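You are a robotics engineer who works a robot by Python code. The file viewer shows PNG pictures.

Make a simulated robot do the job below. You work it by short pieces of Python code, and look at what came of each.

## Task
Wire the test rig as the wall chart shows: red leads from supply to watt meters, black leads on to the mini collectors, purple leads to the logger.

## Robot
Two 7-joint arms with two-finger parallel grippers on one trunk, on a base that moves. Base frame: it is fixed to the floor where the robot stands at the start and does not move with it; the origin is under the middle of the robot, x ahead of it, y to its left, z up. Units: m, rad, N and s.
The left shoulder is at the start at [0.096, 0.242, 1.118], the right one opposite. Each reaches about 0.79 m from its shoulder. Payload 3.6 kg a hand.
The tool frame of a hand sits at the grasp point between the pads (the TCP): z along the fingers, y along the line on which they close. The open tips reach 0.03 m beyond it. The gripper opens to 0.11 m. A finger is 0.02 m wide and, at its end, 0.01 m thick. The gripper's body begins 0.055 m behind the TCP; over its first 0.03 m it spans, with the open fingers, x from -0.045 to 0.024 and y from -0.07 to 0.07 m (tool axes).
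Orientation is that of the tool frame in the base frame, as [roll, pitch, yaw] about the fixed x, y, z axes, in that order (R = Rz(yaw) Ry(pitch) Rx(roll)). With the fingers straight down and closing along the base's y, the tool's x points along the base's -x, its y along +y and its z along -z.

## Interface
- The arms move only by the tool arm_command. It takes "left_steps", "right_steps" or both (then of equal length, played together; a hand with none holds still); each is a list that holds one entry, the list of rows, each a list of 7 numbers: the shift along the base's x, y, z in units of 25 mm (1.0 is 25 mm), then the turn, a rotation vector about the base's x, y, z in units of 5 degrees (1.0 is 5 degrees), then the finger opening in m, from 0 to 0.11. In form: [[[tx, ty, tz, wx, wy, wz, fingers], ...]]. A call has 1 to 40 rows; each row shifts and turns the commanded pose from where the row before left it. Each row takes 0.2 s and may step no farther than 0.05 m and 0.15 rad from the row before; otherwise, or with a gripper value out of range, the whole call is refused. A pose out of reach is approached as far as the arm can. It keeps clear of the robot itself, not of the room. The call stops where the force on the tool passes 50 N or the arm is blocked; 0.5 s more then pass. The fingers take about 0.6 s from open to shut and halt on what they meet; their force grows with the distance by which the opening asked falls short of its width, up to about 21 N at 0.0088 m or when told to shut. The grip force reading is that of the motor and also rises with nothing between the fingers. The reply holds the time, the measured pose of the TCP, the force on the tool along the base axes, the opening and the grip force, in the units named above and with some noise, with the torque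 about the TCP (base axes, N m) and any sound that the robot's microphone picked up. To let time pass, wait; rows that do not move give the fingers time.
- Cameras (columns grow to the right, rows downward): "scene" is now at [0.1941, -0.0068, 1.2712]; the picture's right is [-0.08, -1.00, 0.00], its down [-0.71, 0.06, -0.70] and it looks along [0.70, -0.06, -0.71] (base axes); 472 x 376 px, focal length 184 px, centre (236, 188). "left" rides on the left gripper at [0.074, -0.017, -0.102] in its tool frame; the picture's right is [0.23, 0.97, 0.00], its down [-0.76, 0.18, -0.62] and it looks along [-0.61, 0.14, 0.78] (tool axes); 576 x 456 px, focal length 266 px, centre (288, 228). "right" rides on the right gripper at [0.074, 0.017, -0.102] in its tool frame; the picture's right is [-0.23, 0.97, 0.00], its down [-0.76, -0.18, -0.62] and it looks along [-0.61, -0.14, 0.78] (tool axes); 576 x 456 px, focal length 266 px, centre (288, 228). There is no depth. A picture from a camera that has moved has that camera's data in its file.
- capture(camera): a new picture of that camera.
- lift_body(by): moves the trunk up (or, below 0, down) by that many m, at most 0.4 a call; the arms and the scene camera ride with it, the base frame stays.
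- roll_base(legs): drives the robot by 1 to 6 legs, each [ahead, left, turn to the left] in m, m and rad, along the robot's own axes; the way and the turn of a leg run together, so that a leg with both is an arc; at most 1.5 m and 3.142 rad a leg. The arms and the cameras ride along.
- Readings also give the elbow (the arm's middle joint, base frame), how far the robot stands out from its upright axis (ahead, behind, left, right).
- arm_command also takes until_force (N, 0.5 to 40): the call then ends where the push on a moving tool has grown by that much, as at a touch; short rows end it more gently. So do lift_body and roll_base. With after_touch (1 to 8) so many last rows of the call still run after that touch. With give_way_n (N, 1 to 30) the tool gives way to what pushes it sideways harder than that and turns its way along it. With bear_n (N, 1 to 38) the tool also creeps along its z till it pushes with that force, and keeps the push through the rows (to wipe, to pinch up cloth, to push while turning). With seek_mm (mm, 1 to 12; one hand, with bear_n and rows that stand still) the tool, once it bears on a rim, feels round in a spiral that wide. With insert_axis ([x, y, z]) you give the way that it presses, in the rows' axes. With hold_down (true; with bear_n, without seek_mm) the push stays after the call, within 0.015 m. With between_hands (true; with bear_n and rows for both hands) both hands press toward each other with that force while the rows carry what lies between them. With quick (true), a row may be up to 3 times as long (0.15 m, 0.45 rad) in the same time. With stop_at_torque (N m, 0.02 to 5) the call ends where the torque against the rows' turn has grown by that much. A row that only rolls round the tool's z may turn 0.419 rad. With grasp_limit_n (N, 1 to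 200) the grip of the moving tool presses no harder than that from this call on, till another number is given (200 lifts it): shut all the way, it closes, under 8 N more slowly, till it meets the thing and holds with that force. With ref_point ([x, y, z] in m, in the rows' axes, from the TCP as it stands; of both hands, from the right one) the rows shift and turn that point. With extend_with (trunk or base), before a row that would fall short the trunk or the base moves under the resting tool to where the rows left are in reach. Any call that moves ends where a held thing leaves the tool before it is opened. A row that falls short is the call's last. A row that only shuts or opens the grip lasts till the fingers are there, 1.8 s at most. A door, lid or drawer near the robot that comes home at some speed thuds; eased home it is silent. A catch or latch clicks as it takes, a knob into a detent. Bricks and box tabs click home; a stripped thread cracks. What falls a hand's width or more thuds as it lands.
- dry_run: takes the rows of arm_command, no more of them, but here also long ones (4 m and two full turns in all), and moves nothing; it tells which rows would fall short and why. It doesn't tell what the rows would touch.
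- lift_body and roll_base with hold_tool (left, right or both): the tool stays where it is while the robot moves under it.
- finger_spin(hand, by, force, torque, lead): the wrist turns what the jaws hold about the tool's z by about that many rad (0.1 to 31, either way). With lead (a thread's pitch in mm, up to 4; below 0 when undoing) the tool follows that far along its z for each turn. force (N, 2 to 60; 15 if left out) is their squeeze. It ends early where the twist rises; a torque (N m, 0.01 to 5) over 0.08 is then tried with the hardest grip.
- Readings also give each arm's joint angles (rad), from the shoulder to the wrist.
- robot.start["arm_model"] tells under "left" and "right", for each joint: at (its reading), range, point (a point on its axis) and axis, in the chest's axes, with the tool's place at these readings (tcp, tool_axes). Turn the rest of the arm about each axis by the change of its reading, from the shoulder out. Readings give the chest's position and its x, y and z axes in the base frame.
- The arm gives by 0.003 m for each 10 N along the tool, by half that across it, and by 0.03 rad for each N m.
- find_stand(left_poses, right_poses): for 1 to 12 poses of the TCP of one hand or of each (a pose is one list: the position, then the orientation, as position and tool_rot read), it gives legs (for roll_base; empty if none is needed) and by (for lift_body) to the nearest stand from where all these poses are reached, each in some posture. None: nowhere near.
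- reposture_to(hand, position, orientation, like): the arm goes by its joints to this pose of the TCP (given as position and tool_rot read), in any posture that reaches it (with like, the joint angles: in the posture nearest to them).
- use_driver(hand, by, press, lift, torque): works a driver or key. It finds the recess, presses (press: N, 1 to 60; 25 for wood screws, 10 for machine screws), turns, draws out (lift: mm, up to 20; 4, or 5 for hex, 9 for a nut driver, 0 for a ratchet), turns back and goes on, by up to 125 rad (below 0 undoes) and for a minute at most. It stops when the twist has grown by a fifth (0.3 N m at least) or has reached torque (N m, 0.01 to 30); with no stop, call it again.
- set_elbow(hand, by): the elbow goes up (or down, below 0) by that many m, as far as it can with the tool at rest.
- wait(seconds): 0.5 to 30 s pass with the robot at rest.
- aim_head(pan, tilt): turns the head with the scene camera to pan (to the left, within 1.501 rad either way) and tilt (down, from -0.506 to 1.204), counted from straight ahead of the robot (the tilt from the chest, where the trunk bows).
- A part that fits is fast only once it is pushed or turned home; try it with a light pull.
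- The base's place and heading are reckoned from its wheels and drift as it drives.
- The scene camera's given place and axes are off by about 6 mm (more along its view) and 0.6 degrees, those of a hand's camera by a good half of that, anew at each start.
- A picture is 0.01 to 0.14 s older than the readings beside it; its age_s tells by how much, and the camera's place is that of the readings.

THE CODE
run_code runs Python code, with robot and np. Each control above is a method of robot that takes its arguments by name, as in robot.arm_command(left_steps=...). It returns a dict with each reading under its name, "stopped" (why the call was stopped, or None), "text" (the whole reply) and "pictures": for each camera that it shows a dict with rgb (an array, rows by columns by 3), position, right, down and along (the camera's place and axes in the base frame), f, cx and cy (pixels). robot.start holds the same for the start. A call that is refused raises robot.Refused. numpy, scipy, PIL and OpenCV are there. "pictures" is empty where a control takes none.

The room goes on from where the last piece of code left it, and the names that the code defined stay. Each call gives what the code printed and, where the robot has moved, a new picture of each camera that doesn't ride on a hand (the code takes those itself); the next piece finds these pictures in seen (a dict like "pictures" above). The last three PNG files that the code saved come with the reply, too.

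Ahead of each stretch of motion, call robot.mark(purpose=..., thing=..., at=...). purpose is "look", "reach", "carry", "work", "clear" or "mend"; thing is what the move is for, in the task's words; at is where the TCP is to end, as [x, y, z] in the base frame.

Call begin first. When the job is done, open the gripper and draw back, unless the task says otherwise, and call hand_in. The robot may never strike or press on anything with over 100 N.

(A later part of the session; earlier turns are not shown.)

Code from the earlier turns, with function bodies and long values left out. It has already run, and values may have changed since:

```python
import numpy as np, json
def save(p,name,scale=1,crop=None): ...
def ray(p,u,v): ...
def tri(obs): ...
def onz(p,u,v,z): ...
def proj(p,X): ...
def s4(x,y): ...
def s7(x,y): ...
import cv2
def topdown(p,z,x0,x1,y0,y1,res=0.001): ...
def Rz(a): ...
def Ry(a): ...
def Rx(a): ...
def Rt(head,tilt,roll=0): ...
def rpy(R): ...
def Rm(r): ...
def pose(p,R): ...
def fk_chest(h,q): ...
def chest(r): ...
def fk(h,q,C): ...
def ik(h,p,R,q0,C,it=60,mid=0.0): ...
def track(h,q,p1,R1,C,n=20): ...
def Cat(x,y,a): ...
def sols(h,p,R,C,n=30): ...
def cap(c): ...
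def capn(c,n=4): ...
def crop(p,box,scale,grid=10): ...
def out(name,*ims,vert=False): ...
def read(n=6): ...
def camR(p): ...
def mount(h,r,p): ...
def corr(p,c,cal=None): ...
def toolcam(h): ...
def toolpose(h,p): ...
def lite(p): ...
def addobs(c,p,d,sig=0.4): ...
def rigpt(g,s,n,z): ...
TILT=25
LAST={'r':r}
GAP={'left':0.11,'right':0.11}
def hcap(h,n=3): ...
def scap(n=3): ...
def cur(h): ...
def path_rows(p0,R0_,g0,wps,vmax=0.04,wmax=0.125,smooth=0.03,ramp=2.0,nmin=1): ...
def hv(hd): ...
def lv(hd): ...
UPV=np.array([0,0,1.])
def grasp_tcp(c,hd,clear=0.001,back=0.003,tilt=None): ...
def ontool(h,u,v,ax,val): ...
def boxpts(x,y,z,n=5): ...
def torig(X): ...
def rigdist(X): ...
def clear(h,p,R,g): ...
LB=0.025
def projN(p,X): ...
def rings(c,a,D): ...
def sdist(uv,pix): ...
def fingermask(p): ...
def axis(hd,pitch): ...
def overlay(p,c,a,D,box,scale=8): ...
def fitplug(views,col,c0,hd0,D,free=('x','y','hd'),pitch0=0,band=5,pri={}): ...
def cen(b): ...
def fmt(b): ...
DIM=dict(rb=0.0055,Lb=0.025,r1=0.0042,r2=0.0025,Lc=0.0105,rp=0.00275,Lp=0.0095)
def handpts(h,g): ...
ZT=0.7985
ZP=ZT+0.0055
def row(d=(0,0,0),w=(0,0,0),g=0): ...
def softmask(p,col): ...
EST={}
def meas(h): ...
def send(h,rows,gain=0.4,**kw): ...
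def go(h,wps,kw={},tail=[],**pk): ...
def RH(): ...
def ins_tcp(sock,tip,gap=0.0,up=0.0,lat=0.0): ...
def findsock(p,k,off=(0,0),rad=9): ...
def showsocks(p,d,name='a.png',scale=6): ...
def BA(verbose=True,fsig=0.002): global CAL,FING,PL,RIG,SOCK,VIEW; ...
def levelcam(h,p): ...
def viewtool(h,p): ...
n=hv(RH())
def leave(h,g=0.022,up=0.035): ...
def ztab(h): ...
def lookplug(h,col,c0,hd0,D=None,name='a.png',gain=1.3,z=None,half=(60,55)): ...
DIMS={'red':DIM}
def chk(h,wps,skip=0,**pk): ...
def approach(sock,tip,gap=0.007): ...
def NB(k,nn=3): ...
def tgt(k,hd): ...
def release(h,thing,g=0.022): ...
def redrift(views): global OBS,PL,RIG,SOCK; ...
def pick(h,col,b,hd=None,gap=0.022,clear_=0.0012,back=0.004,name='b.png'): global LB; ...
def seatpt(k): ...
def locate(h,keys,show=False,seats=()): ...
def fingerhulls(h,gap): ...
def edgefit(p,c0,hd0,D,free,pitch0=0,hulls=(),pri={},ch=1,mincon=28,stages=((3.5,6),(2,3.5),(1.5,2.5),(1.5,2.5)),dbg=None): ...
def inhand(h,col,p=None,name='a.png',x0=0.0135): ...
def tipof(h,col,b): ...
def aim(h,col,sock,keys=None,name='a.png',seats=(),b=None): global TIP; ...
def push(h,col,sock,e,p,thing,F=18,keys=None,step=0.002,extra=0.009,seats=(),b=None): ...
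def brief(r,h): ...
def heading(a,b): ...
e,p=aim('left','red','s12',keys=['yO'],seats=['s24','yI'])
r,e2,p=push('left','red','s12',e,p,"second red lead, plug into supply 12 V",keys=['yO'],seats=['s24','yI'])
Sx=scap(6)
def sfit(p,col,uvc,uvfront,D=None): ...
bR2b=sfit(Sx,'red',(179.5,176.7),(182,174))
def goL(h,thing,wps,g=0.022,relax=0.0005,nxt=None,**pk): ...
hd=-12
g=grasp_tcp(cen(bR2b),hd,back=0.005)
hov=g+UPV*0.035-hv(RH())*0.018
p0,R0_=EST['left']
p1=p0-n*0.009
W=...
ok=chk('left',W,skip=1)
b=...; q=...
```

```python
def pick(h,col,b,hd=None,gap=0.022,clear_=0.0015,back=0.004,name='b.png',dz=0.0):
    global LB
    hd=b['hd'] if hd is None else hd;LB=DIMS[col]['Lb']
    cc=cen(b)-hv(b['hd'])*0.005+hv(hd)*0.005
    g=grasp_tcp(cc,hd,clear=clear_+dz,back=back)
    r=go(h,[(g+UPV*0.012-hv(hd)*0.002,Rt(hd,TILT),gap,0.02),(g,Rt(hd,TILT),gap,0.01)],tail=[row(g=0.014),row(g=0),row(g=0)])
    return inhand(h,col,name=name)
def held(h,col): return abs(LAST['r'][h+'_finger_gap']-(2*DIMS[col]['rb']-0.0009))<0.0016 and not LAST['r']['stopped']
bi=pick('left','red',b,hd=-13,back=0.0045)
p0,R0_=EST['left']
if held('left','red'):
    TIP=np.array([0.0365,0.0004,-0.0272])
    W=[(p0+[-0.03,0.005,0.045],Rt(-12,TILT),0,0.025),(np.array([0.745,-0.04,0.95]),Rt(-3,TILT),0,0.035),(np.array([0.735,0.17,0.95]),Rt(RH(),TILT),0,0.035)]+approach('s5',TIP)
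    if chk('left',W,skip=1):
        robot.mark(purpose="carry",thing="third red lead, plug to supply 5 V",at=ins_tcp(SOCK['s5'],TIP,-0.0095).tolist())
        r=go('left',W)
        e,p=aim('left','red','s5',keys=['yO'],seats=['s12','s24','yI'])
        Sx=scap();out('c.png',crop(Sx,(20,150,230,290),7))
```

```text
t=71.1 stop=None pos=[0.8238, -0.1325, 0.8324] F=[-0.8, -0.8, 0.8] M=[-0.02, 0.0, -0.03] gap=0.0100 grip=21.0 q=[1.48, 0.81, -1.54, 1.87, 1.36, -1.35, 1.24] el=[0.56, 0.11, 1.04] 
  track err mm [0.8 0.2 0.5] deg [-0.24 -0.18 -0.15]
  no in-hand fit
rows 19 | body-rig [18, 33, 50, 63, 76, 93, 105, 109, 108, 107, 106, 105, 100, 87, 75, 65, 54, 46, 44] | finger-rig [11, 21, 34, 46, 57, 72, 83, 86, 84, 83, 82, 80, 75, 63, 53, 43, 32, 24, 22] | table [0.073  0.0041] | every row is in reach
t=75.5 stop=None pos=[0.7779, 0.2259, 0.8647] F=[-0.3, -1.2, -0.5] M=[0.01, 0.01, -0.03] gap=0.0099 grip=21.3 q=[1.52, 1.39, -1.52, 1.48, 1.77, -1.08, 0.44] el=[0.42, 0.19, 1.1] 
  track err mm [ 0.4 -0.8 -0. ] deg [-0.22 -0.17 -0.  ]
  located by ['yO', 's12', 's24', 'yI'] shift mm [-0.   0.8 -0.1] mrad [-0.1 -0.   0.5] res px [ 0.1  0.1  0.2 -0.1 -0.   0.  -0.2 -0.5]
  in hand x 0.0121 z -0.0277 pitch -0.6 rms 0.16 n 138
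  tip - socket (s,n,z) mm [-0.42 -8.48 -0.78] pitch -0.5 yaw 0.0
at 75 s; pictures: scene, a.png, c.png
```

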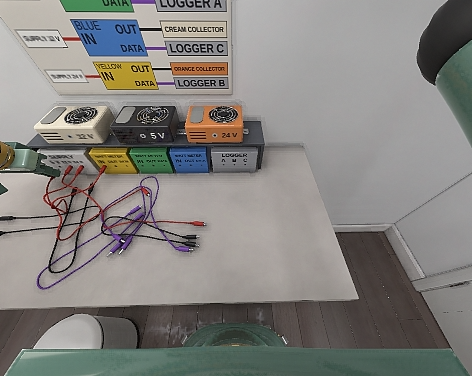

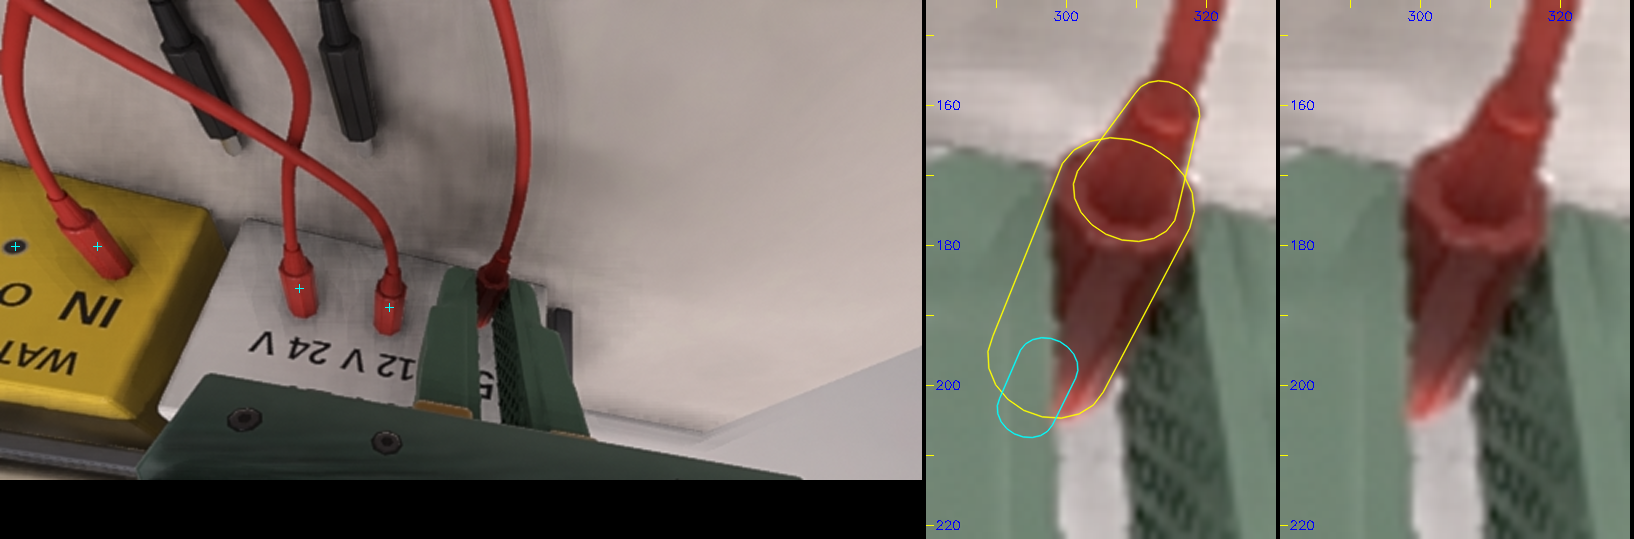

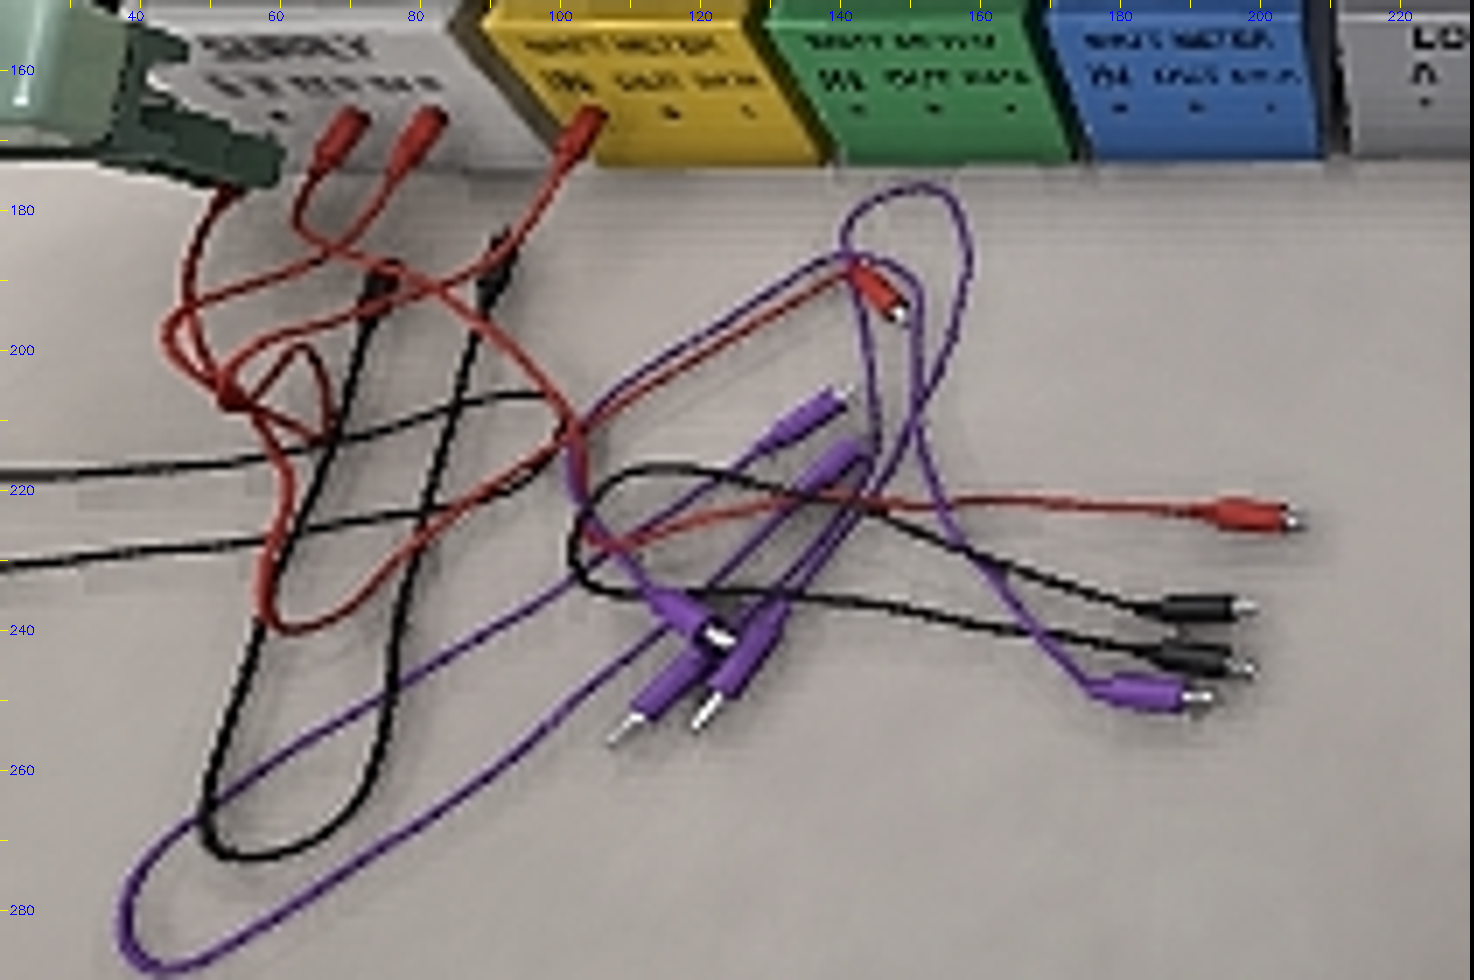

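```python
r,e2,p=push('left','red','s5',e,p,"third red lead, plug into supply 5 V",keys=['yO'],seats=['s12','s24','yI'],F=16,extra=0.012)
Sx=scap(6);out('b.png',crop(Sx,(115,170,175,215),16),crop(q,(440,0,576,180),5))
```

```text
t=78.8 stop=stopped in row 14 (left hand): the force on the tool changed by as much as was asked; the commanded pose now l pos=[0.7949, 0.2275, 0.8675] F=[-6.7, -1.0, 3.6] M=[-0.02, 0.13, 0.0] gap=0.0099 grip=20.8 q=[1.52, 1.32, -1.51, 1.39, 1.8, -1.11, 0.41] el=[0.43, 0.19, 1.09] ['heard: snap']
  located by ['s12', 's24', 'yI'] shift mm [-0.4  1.2  0.2] mrad [0.2 0.  0.1] res px [ 0.2  0.   0.   0.2 -0.1 -0.2]
  in hand x 0.0120 z -0.0277 pitch -1.0 rms 0.15 n 117
  tip - socket (s,n,z) mm [0.48 8.47 0.46] pitch -1.4 yaw -0.1
at 79 s; pictures: scene, a.png, b.png
```

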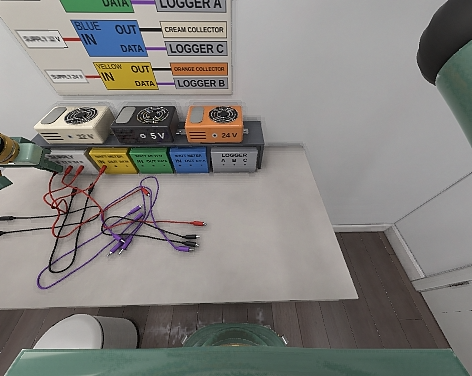

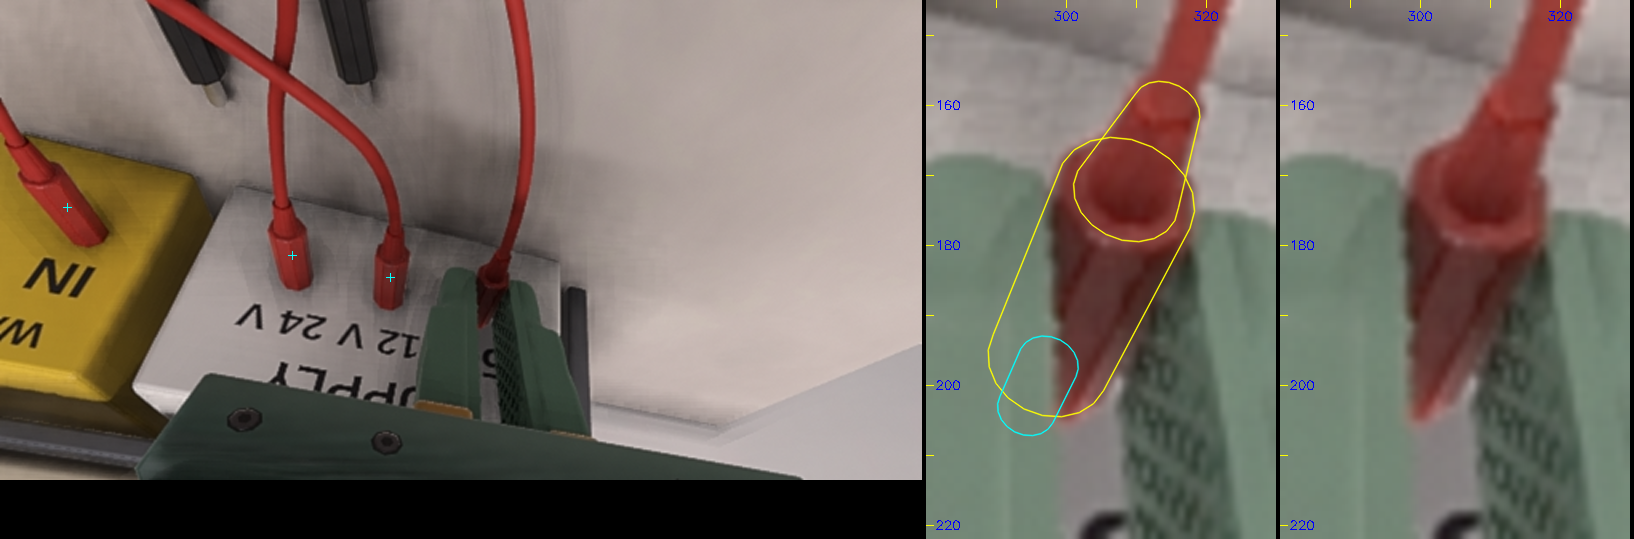

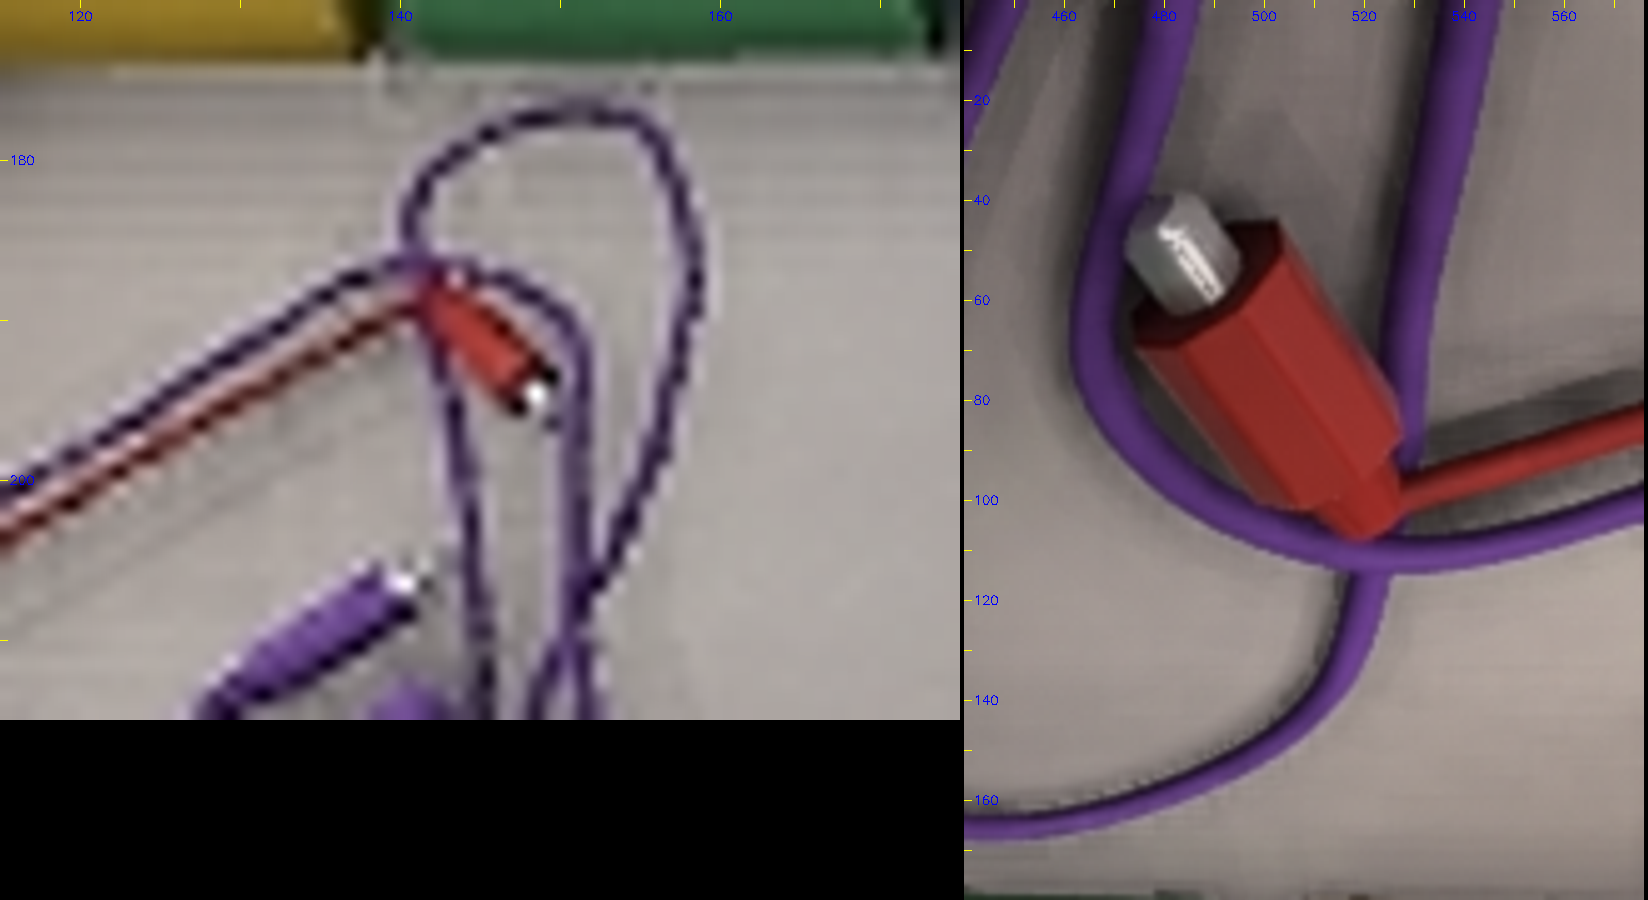

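```python
bq=fitplug([q],'red',[0.763,-0.056,0.805],-125,DIM,free=('x','y','z','hd','pitch'));print(fmt(bq))
bs=fitplug([Sx],'red',cen(bq),bq['hd'],DIM,free=('x','y'),pitch0=bq['pitch']);print(fmt(bs))
c=cen(bs)
for h_ in (-120,-110,-100,-95): print(h_,clear('left',grasp_tcp(c,h_,back=0.004),Rt(h_,TILT),0.024),clear('left',grasp_tcp(c,h_,back=0.004)+UPV*0.035,Rt(h_,TILT),0.024))
hd=-105;g=grasp_tcp(c,hd);hov=g+UPV*0.035+hv(hd)*0.01
W=[leave('left'),(np.array([0.745,0.15,0.945]),Rt(-25,TILT),0.024),(np.array([0.745,-0.02,0.92]),Rt(-90,TILT),0.024),(hov,Rt(hd,TILT),0.024,0.025)]
GAP['left']=0.022;chk('left',W,skip=1)
```

```text
{'x': 0.7671, 'y': -0.0534, 'z': 0.8095, 'hd': -118.7194, 'pitch': -37.9254, 'rb': 0.0055, 'Lb': 0.025, 'r1': 0.0042, 'r2': 0.0025, 'Lc': 0.0105, 'rp': 0.0027, 'Lp': 0.0095, 'rms': 0.4282}
{'x': 0.7694, 'y': -0.0488, 'z': 0.8095, 'hd': -118.7194, 'pitch': -37.9254, 'rb': 0.0055, 'Lb': 0.025, 'r1': 0.0042, 'r2': 0.0025, 'Lc': 0.0105, 'rp': 0.0027, 'Lp': 0.0095, 'rms': 0.2303}
-120 [-0.0102  0.0308  0.0701  0.001 ] [0.0016 0.0376 0.1051 0.036 ]
-110 [-0.0021  0.0352  0.0701  0.001 ] [0.0089 0.0407 0.1051 0.036 ]
-100 [0.0048 0.041  0.0701 0.001 ] [0.0174 0.0444 0.1051 0.036 ]
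-95 [0.0094 0.0443 0.0701 0.001 ] [0.0194 0.0467 0.1051 0.036 ]
rows 20 | body-rig [28, 36, 47, 55, 61, 71, 78, 76, 72, 68, 65, 62, 61, 60, 60, 56, 46, 30, 20, 18] | finger-rig [7, 15, 24, 31, 40, 51, 59, 62, 62, 63, 64, 66, 69, 72, 76, 74, 67, 57, 48, 46] | table [0.1051 0.036 ] | every row is in reach
at 79 s; pictures: scene
```

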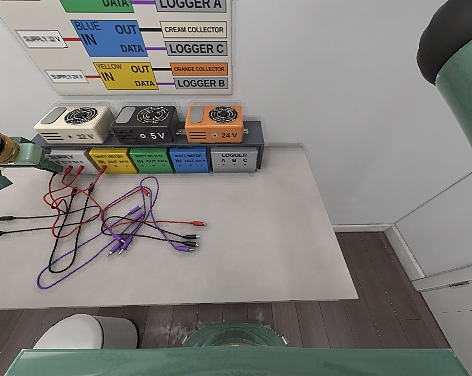

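```python
c=np.array([0.764,-0.052,ZP]);hd=-100;g=grasp_tcp(c,hd);hov=g+UPV*0.04+hv(hd)*0.008
W=[leave('left'),(np.array([0.745,0.15,0.945]),Rt(-25,TILT),0.024),(np.array([0.745,-0.02,0.92]),Rt(-88,TILT),0.024),(hov,Rt(hd,TILT),0.024,0.025)]
if chk('left',W,skip=1):
    r=goL('left',"third red lead, plug in supply 5 V",W,nxt=("third red lead, second plug",g))
    Hq=hcap('left');save(Hq,'l.png',2)
    uv=proj(Hq,c);out('a.png',crop(dict(Hq,rgb=Hq['rgb']*1.3),(uv[0]-70,uv[1]-70,uv[0]+70,uv[1]+60),8))
```

```text
rows 20 | body-rig [28, 36, 46, 55, 60, 69, 77, 77, 73, 69, 66, 63, 61, 60, 60, 58, 50, 38, 30, 26] | finger-rig [7, 14, 23, 30, 39, 49, 58, 62, 62, 63, 64, 66, 68, 71, 75, 75, 69, 62, 54, 53] | table [0.1091 0.0391] | every row is in reach
t=80.0 stop=None pos=[0.7969, 0.2275, 0.8659] F=[0.4, -0.4, -0.8] M=[0.01, 0.0, -0.05] gap=0.0221 grip=0.0 q=[1.52, 1.33, -1.5, 1.4, 1.79, -1.09, 0.41] el=[0.43, 0.19, 1.1] 
  track err mm [ 2.4 -0.1 -1.4] deg [ 0.06 -0.66 -0.07]
t=84.4 stop=None pos=[0.7636, -0.0474, 0.8727] F=[-0.1, 0.1, 1.0] M=[0.02, 0.0, 0.01] gap=0.0241 grip=0.1 q=[1.52, 1.03, -1.44, 1.64, 2.33, -1.6, -0.81] el=[0.51, 0.15, 1.07] 
  track err mm [-0.8  0.7  1.4] deg [-0.54  0.21  0.29]
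at 84 s; pictures: scene, l.png, a.png
```

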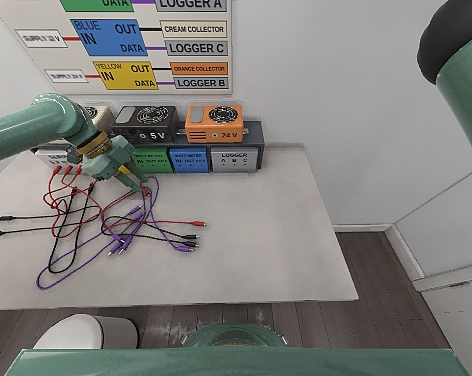

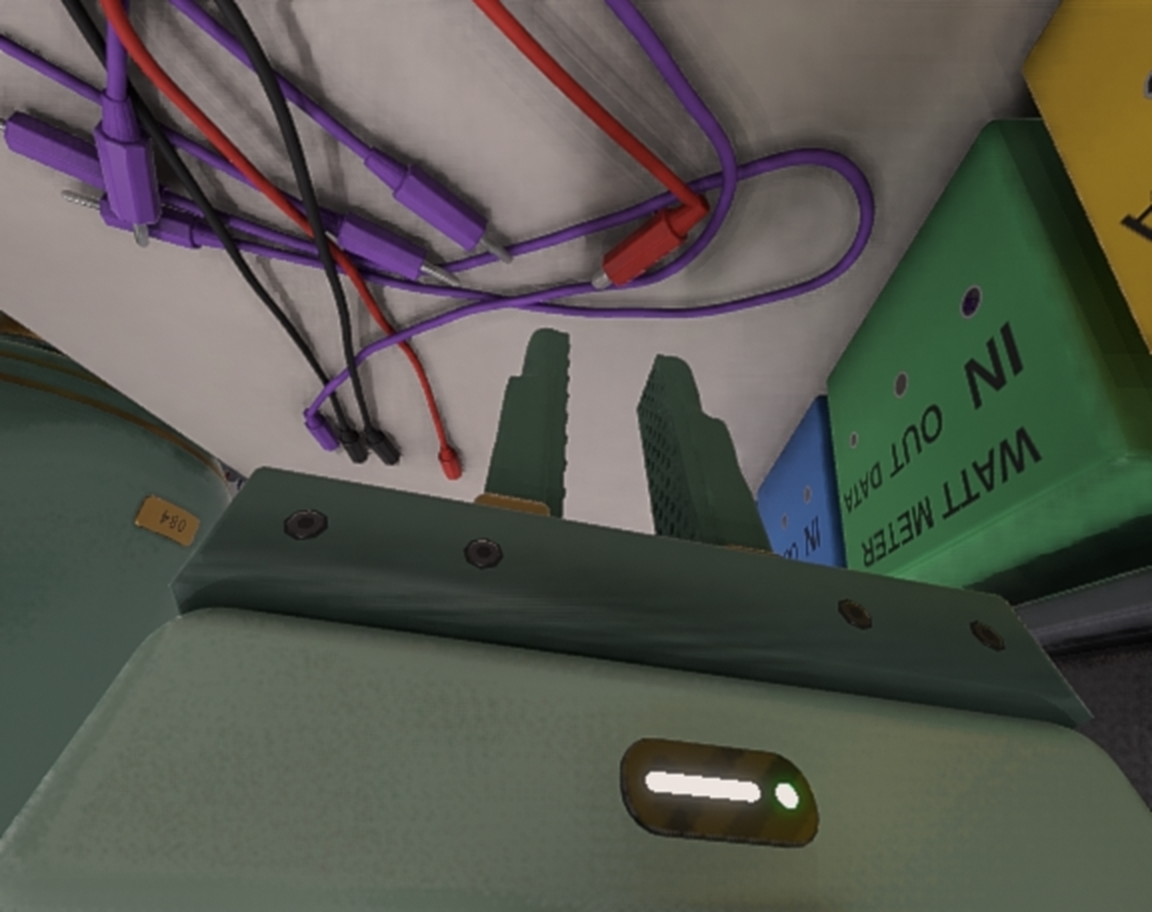

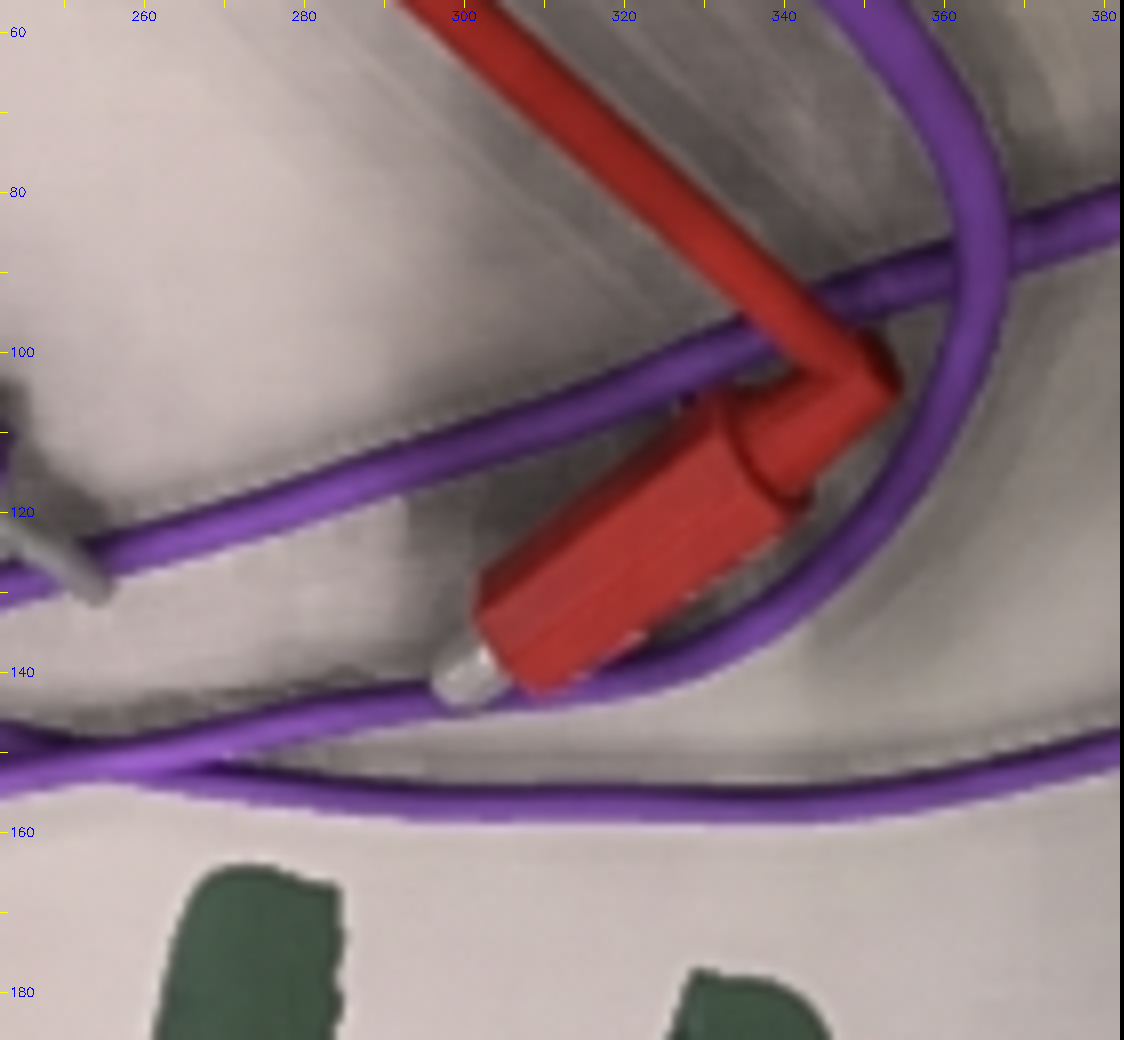

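```python
b=fitplug([Hq],'red',[0.765,-0.046,ZP],-135,DIM,free=('x','y','hd'));print(fmt(b))
b=fitplug([Hq,Sx],'red',cen(b),b['hd'],DIM,free=('x','y','z','hd','pitch'));print(fmt(b))
def topd(p,z,cx,cy,w=0.12,res=0.0003,gain=1.2):
    xs=np.arange(cx+w,cx-w,-res);ys=np.arange(cy+w,cy-w,-res);X,Y=np.meshgrid(xs,ys,indexing='ij')
    D=np.stack([X,Y,np.full_like(X,z)],-1)-p['position'];zz=np.maximum(D@p['along'],1e-3)
    u=(p['cx']+p['f']*(D@p['right'])/zz).astype(np.float32);v=(p['cy']+p['f']*(D@p['down'])/zz).astype(np.float32)
    im=np.ascontiguousarray(cv2.remap(np.clip(p['rgb']*gain,0,255).astype(np.uint8),u-0.5,v-0.5,cv2.INTER_CUBIC))
    st=0.02 if w<0.16 else 0.05
    for x in np.arange(np.ceil((cx-w)/st)*st,cx+w,st):
        r_=int((cx+w-x)/res);cv2.line(im,(0,r_),(10,r_),(255,255,0),1);cv2.putText(im,'%.2f'%x,(12,r_+4),0,0.42,(0,0,255),1)
        for y in np.arange(np.ceil((cy-w)/st)*st,cy+w,st): cv2.circle(im,(int((cy+w-y)/res),r_),1,(255,255,0),-1)
    for y in np.arange(np.ceil((cy-w)/st)*st,cy+w,st):
        c_=int((cy+w-y)/res);cv2.putText(im,'%.2f'%y,(c_-16,14),0,0.42,(0,0,255),1)
    return im
out('a.png',topd(Hq,0.805,0.75,-0.03),topd(Sx,0.805,0.75,-0.03))
```

```text
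{'x': 0.7696, 'y': -0.0492, 'z': 0.804, 'hd': -127.5983, 'pitch': 0.0, 'rb': 0.0055, 'Lb': 0.025, 'r1': 0.0042, 'r2': 0.0025, 'Lc': 0.0105, 'rp': 0.0027, 'Lp': 0.0095, 'rms': 0.2676}
{'x': 0.7693, 'y': -0.0457, 'z': 0.808, 'hd': -124.6978, 'pitch': -3.7127, 'rb': 0.0055, 'Lb': 0.025, 'r1': 0.0042, 'r2': 0.0025, 'Lc': 0.0105, 'rp': 0.0027, 'Lp': 0.0095, 'rms': 0.2656}
at 84 s; pictures: a.png
```

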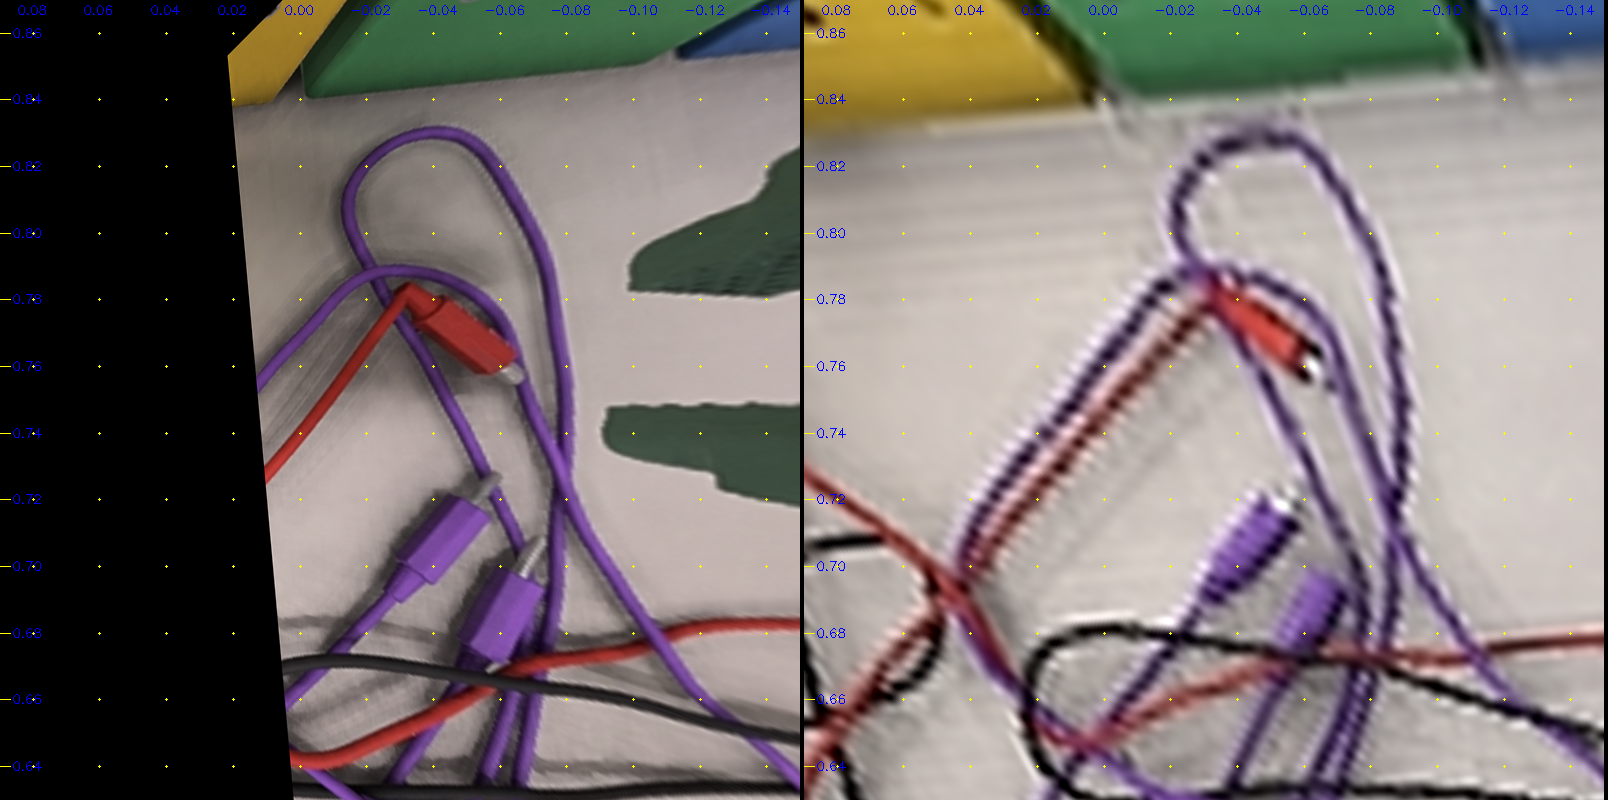

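```python
def cable_tcp(pt,hd,zlow):
    th=np.radians(TILT);R=Rt(hd,TILT)
    low=np.array([pt[0],pt[1],zlow])-hv(hd)*0.003
    return low-R@np.array([0.01,0,0.03])
def ray_dist(p1,uv1,p2,uva,uvb):
    # point on ray 1 that projects onto the line uva-uvb of picture 2
    o,d=ray(p1,*uv1);n_=np.cross(ray(p2,*uva)[1],ray(p2,*uvb)[1]);t=((p2['position']-o)@n_)/(d@n_);return o+d*t
print('red',ray_dist(Hq,(300,58),Sx,(120,201.8),(138,190.6)),ray_dist(Hq,(265,24),Sx,(120,201.8),(138,190.6)),ray_dist(Hq,(330,86),Sx,(120,201.8),(138,190.6)))
print('purple',ray_dist(Hq,(335,37),Sx,(120,198.2),(136,187.6)),ray_dist(Hq,(318,12),Sx,(120,198.2),(136,187.6)))
pt=onz(Hq,281,40,0.8075);print(pt,heading(onz(Hq,265,24,0.8075),onz(Hq,330,86,0.8075)))
```

```text
red [ 0.7531 -0.0098  0.8057] [0.7366 0.0033 0.8061] [ 0.7699 -0.0228  0.8051]
purple [ 0.768  -0.0004  0.8029] [0.759  0.0078 0.8016]
[ 0.7439 -0.0017  0.8075] -37.41810190167536
at 84 s; pictures: none, as the robot has not moved
```

```python
hd=-40;pt=np.array([0.7585,-0.014,0])-lv(hd)*0.001
g=cable_tcp(pt,hd,0.8015)
W=[(g+UPV*0.03,Rt(hd-8,TILT),0.012),(g+UPV*0.012,Rt(hd,TILT),0.011,0.015)]
if chk('left',W):
    robot.mark(purpose="reach",thing="third red lead, cable behind its second plug (to free the plug)",at=g.tolist())
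    r=go('left',W)
    Hq2=hcap('left');im=crop(dict(Hq2,rgb=Hq2['rgb']*1.3),(220,70,400,240),6)
    for s in (-0.02,0,0.02):
        uv=proj(Hq2,np.r_[0.7585,-0.014,0.8055]+hv(-38)*s);cv2.drawMarker(im,tuple(((uv-[220,70])*6).astype(int).tolist()),(0,255,255),cv2.MARKER_CROSS,12,1)
    out('a.png',im)
```

```text
rows 11 | body-rig [27, 29, 32, 37, 43, 49, 52, 54, 54, 54, 54] | finger-rig [54, 56, 59, 61, 62, 63, 65, 65, 66, 66, 66] | table [0.0841 0.015 ] | every row is in reach
t=87.0 stop=None pos=[0.7537, -0.0109, 0.844] F=[-0.1, 0.2, -0.5] M=[0.02, 0.01, 0.02] gap=0.0114 grip=0.0 q=[1.42, 1.26, -1.48, 1.96, 1.69, -1.1, 0.22] el=[0.45, 0.18, 1.08] 
  track err mm [ 2.1 -1.1 -0.5] deg [ 0.18 -0.22  0.23]
at 87 s; pictures: scene, a.png
```

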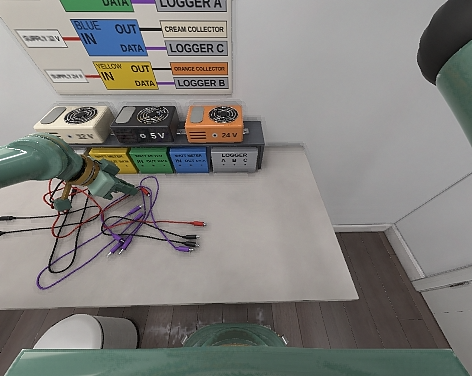

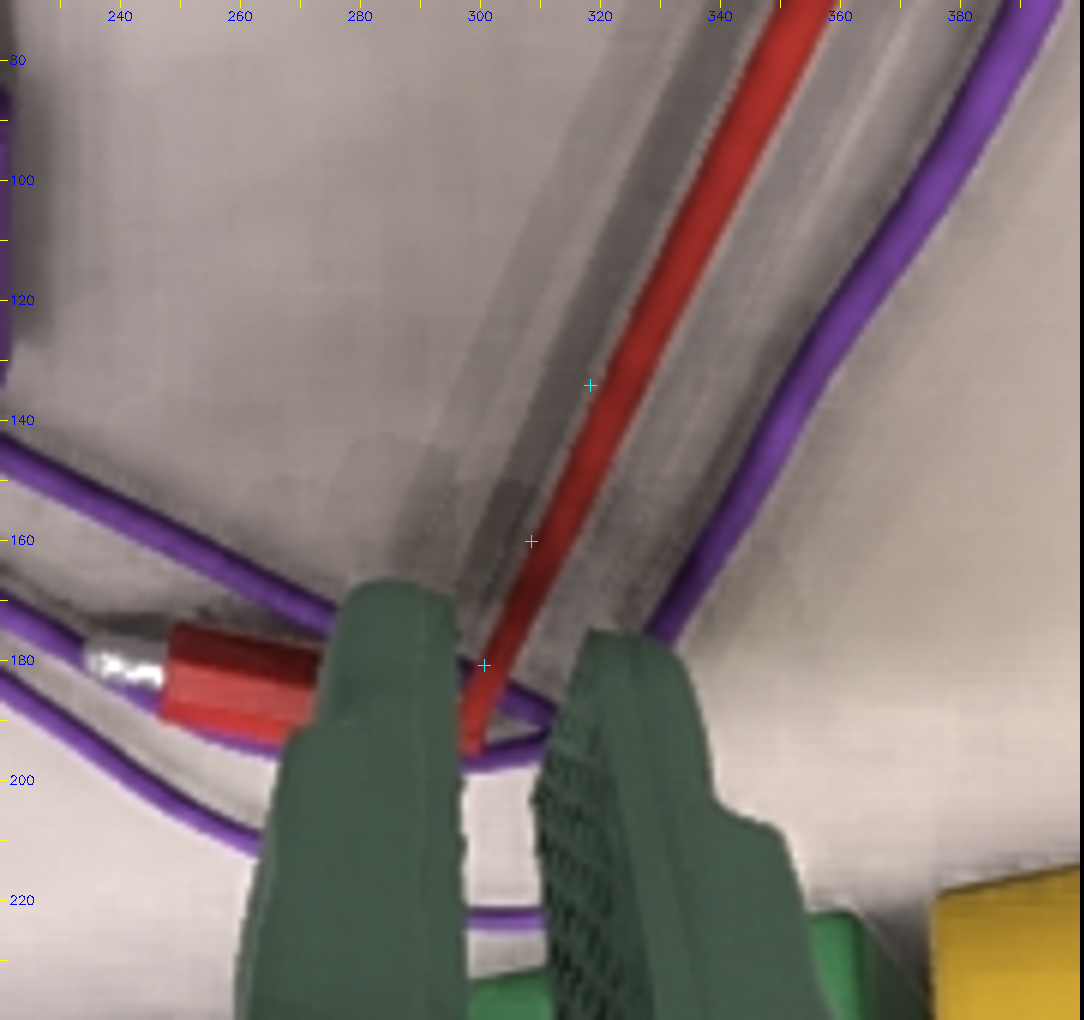

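```python
g=g+lv(hd)*0.0015
r=go('left',[(g,Rt(hd,TILT),0.011,0.008)],tail=[row(g=0),row(g=0)])
if 0.0015<r['left_finger_gap']<0.005:
    robot.mark(purpose="carry",thing="third red lead, second plug to free table",at=[0.765,-0.115,0.835])
    W=[(g+UPV*0.05,Rt(hd-3,TILT),0,0.02),(np.array([0.765,-0.125,0.885]),Rt(-65,TILT),0,0.025)]
    if chk('left',W):
        r=go('left',W)
Hq3=hcap('left');Sx=scap()
out('a.png',crop(Hq3,(150,0,480,300),3),crop(Sx,(80,150,230,270),6))
```

```text
t=88.8 stop=None pos=[0.7545, -0.01, 0.8321] F=[-0.8, -0.3, 0.8] M=[0.01, -0.02, 0.0] gap=0.0028 grip=21.4 q=[1.39, 1.26, -1.48, 1.94, 1.68, -1.06, 0.2] el=[0.45, 0.18, 1.07] 
  track err mm [ 1.1 -0.1 -1.2] deg [-0.08  0.03  0.08]
rows 10 | body-rig [50, 53, 61, 65, 63, 61, 58, 57, 56, 55] | finger-rig [64, 64, 65, 65, 66, 67, 68, 68, 68, 68] | table [0.0737 0.0045] | every row is in reach
t=91.2 stop=None pos=[0.762, -0.1236, 0.8846] F=[-0.8, -0.8, 0.3] M=[0.01, -0.01, 0.02] gap=0.0028 grip=20.8 q=[1.55, 1.01, -1.49, 1.97, 1.89, -1.28, 0.06] el=[0.52, 0.15, 1.08] 
  track err mm [-2.3  0.4 -1.1] deg [-0.17 -0.33  0.04]
at 92 s; pictures: scene, a.png
```

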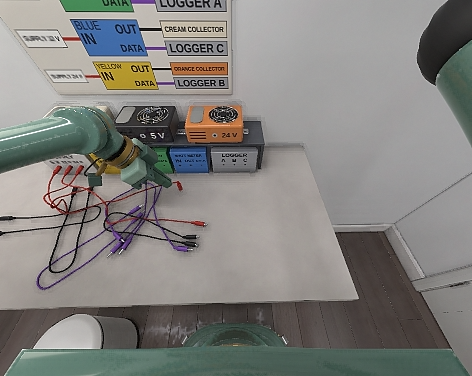

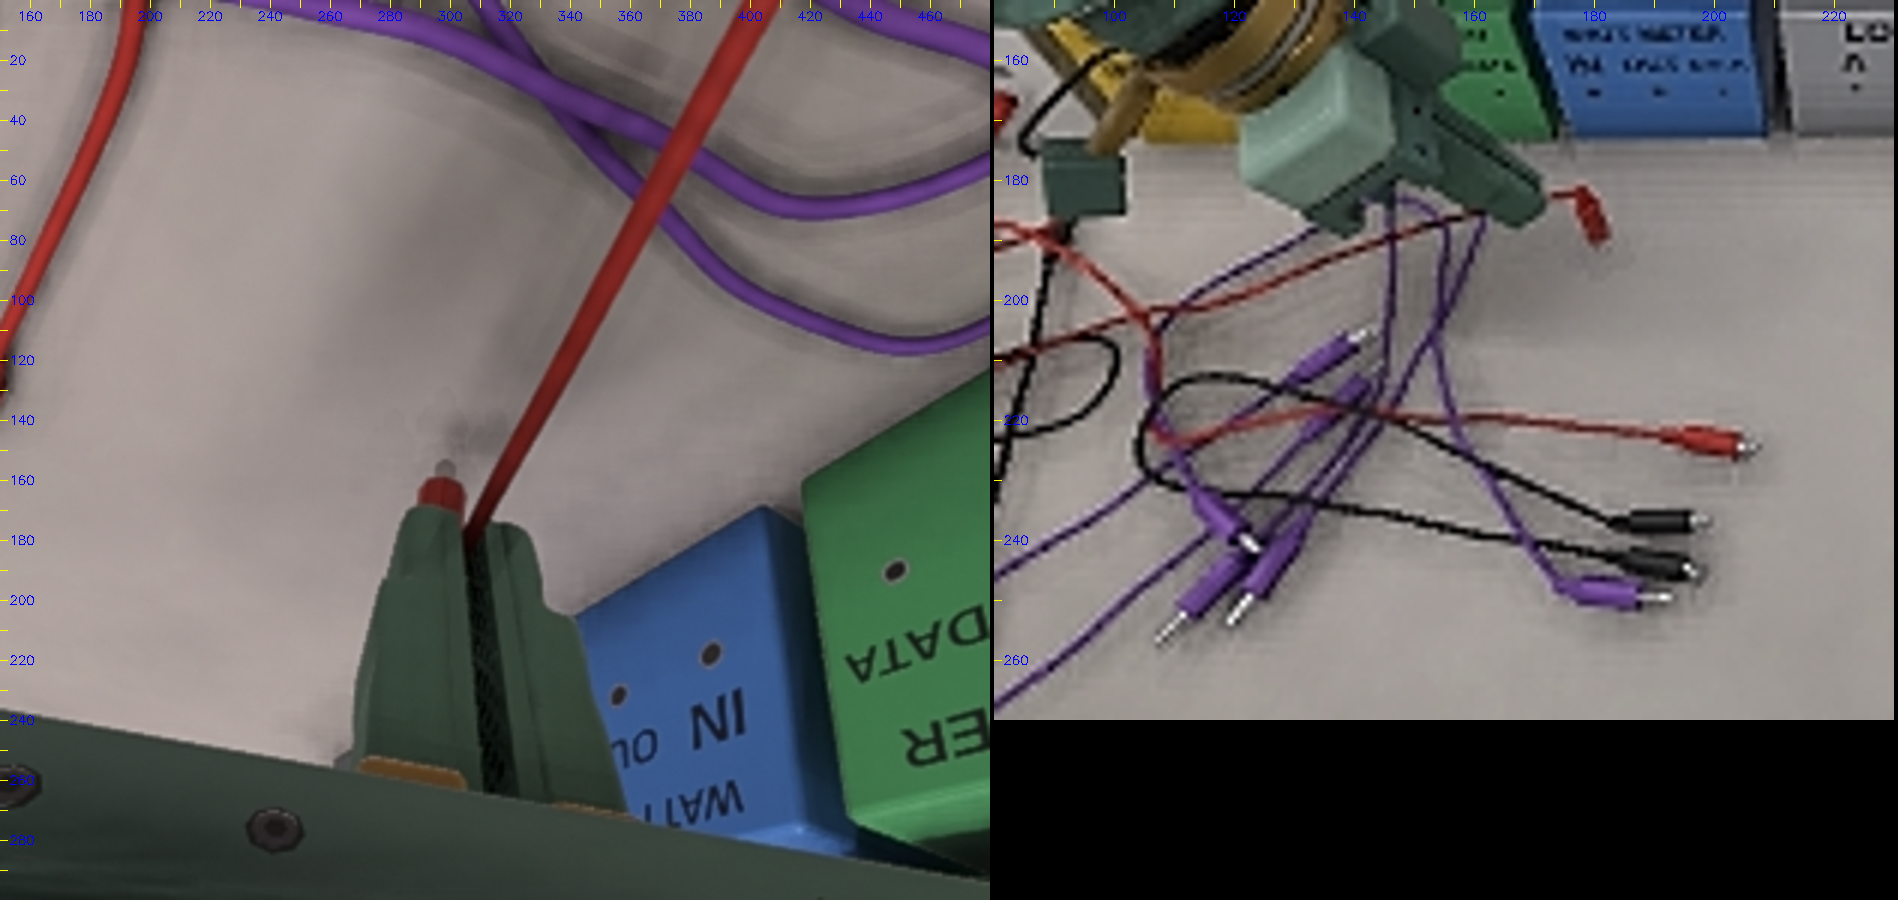

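```python
p0,R0_=EST['left']
top=np.array([0.772,-0.148,0.872]);bk=hv(140)
W=[(top,Rt(-60,TILT),0,0.015),(top+bk*0.02-UPV*0.008,Rt(-55,TILT),0,0.012),(top+bk*0.04-UPV*0.025,Rt(-50,TILT),0,0.012),(top+bk*0.05-UPV*0.037,Rt(-45,TILT),0,0.012)]
if chk('left',W):
    r=go('left',W,tail=[row(g=0.016)],ramp=1.5)
    p0,R0_=EST['left']
    robot.mark(purpose="reach",thing="third red lead, second plug",at=[0.76,-0.16,0.831])
    r=go('left',[(p0+UPV*0.028+hv(-45)*0.015,R0_,0.024)],vmax=0.02)
    Hq4=hcap('left');Sx=scap()
    out('a.png',crop(Hq4,(150,0,480,300),3),crop(Sx,(80,150,230,270),6))
```

```text
rows 10 | body-rig [56, 54, 55, 57, 60, 64, 67, 72, 76, 78] | finger-rig [69, 67, 66, 70, 76, 82, 87, 92, 95, 96] | table [0.0742 0.0051] | every row is in reach
t=94.1 stop=None pos=[0.7345, -0.1165, 0.8355] F=[0.0, -0.4, -0.1] M=[-0.02, 0.02, 0.0] gap=0.0160 grip=0.0 q=[1.43, 1.08, -1.55, 2.12, 1.49, -1.15, 0.55] el=[0.5, 0.16, 1.06] 
  track err mm [ 1.  -0.9 -0.9] deg [-0.28  0.04  0.11]
t=95.9 stop=None pos=[0.7461, -0.1277, 0.8637] F=[0.0, -0.6, -1.1] M=[0.01, -0.01, -0.02] gap=0.0243 grip=0.0 q=[1.5, 1.05, -1.52, 2.12, 1.58, -1.23, 0.59] el=[0.51, 0.15, 1.07] 
  track err mm [ 1.7 -0.5  1. ] deg [-0.08  0.11  0.14]
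at 96 s; pictures: scene, a.png
```

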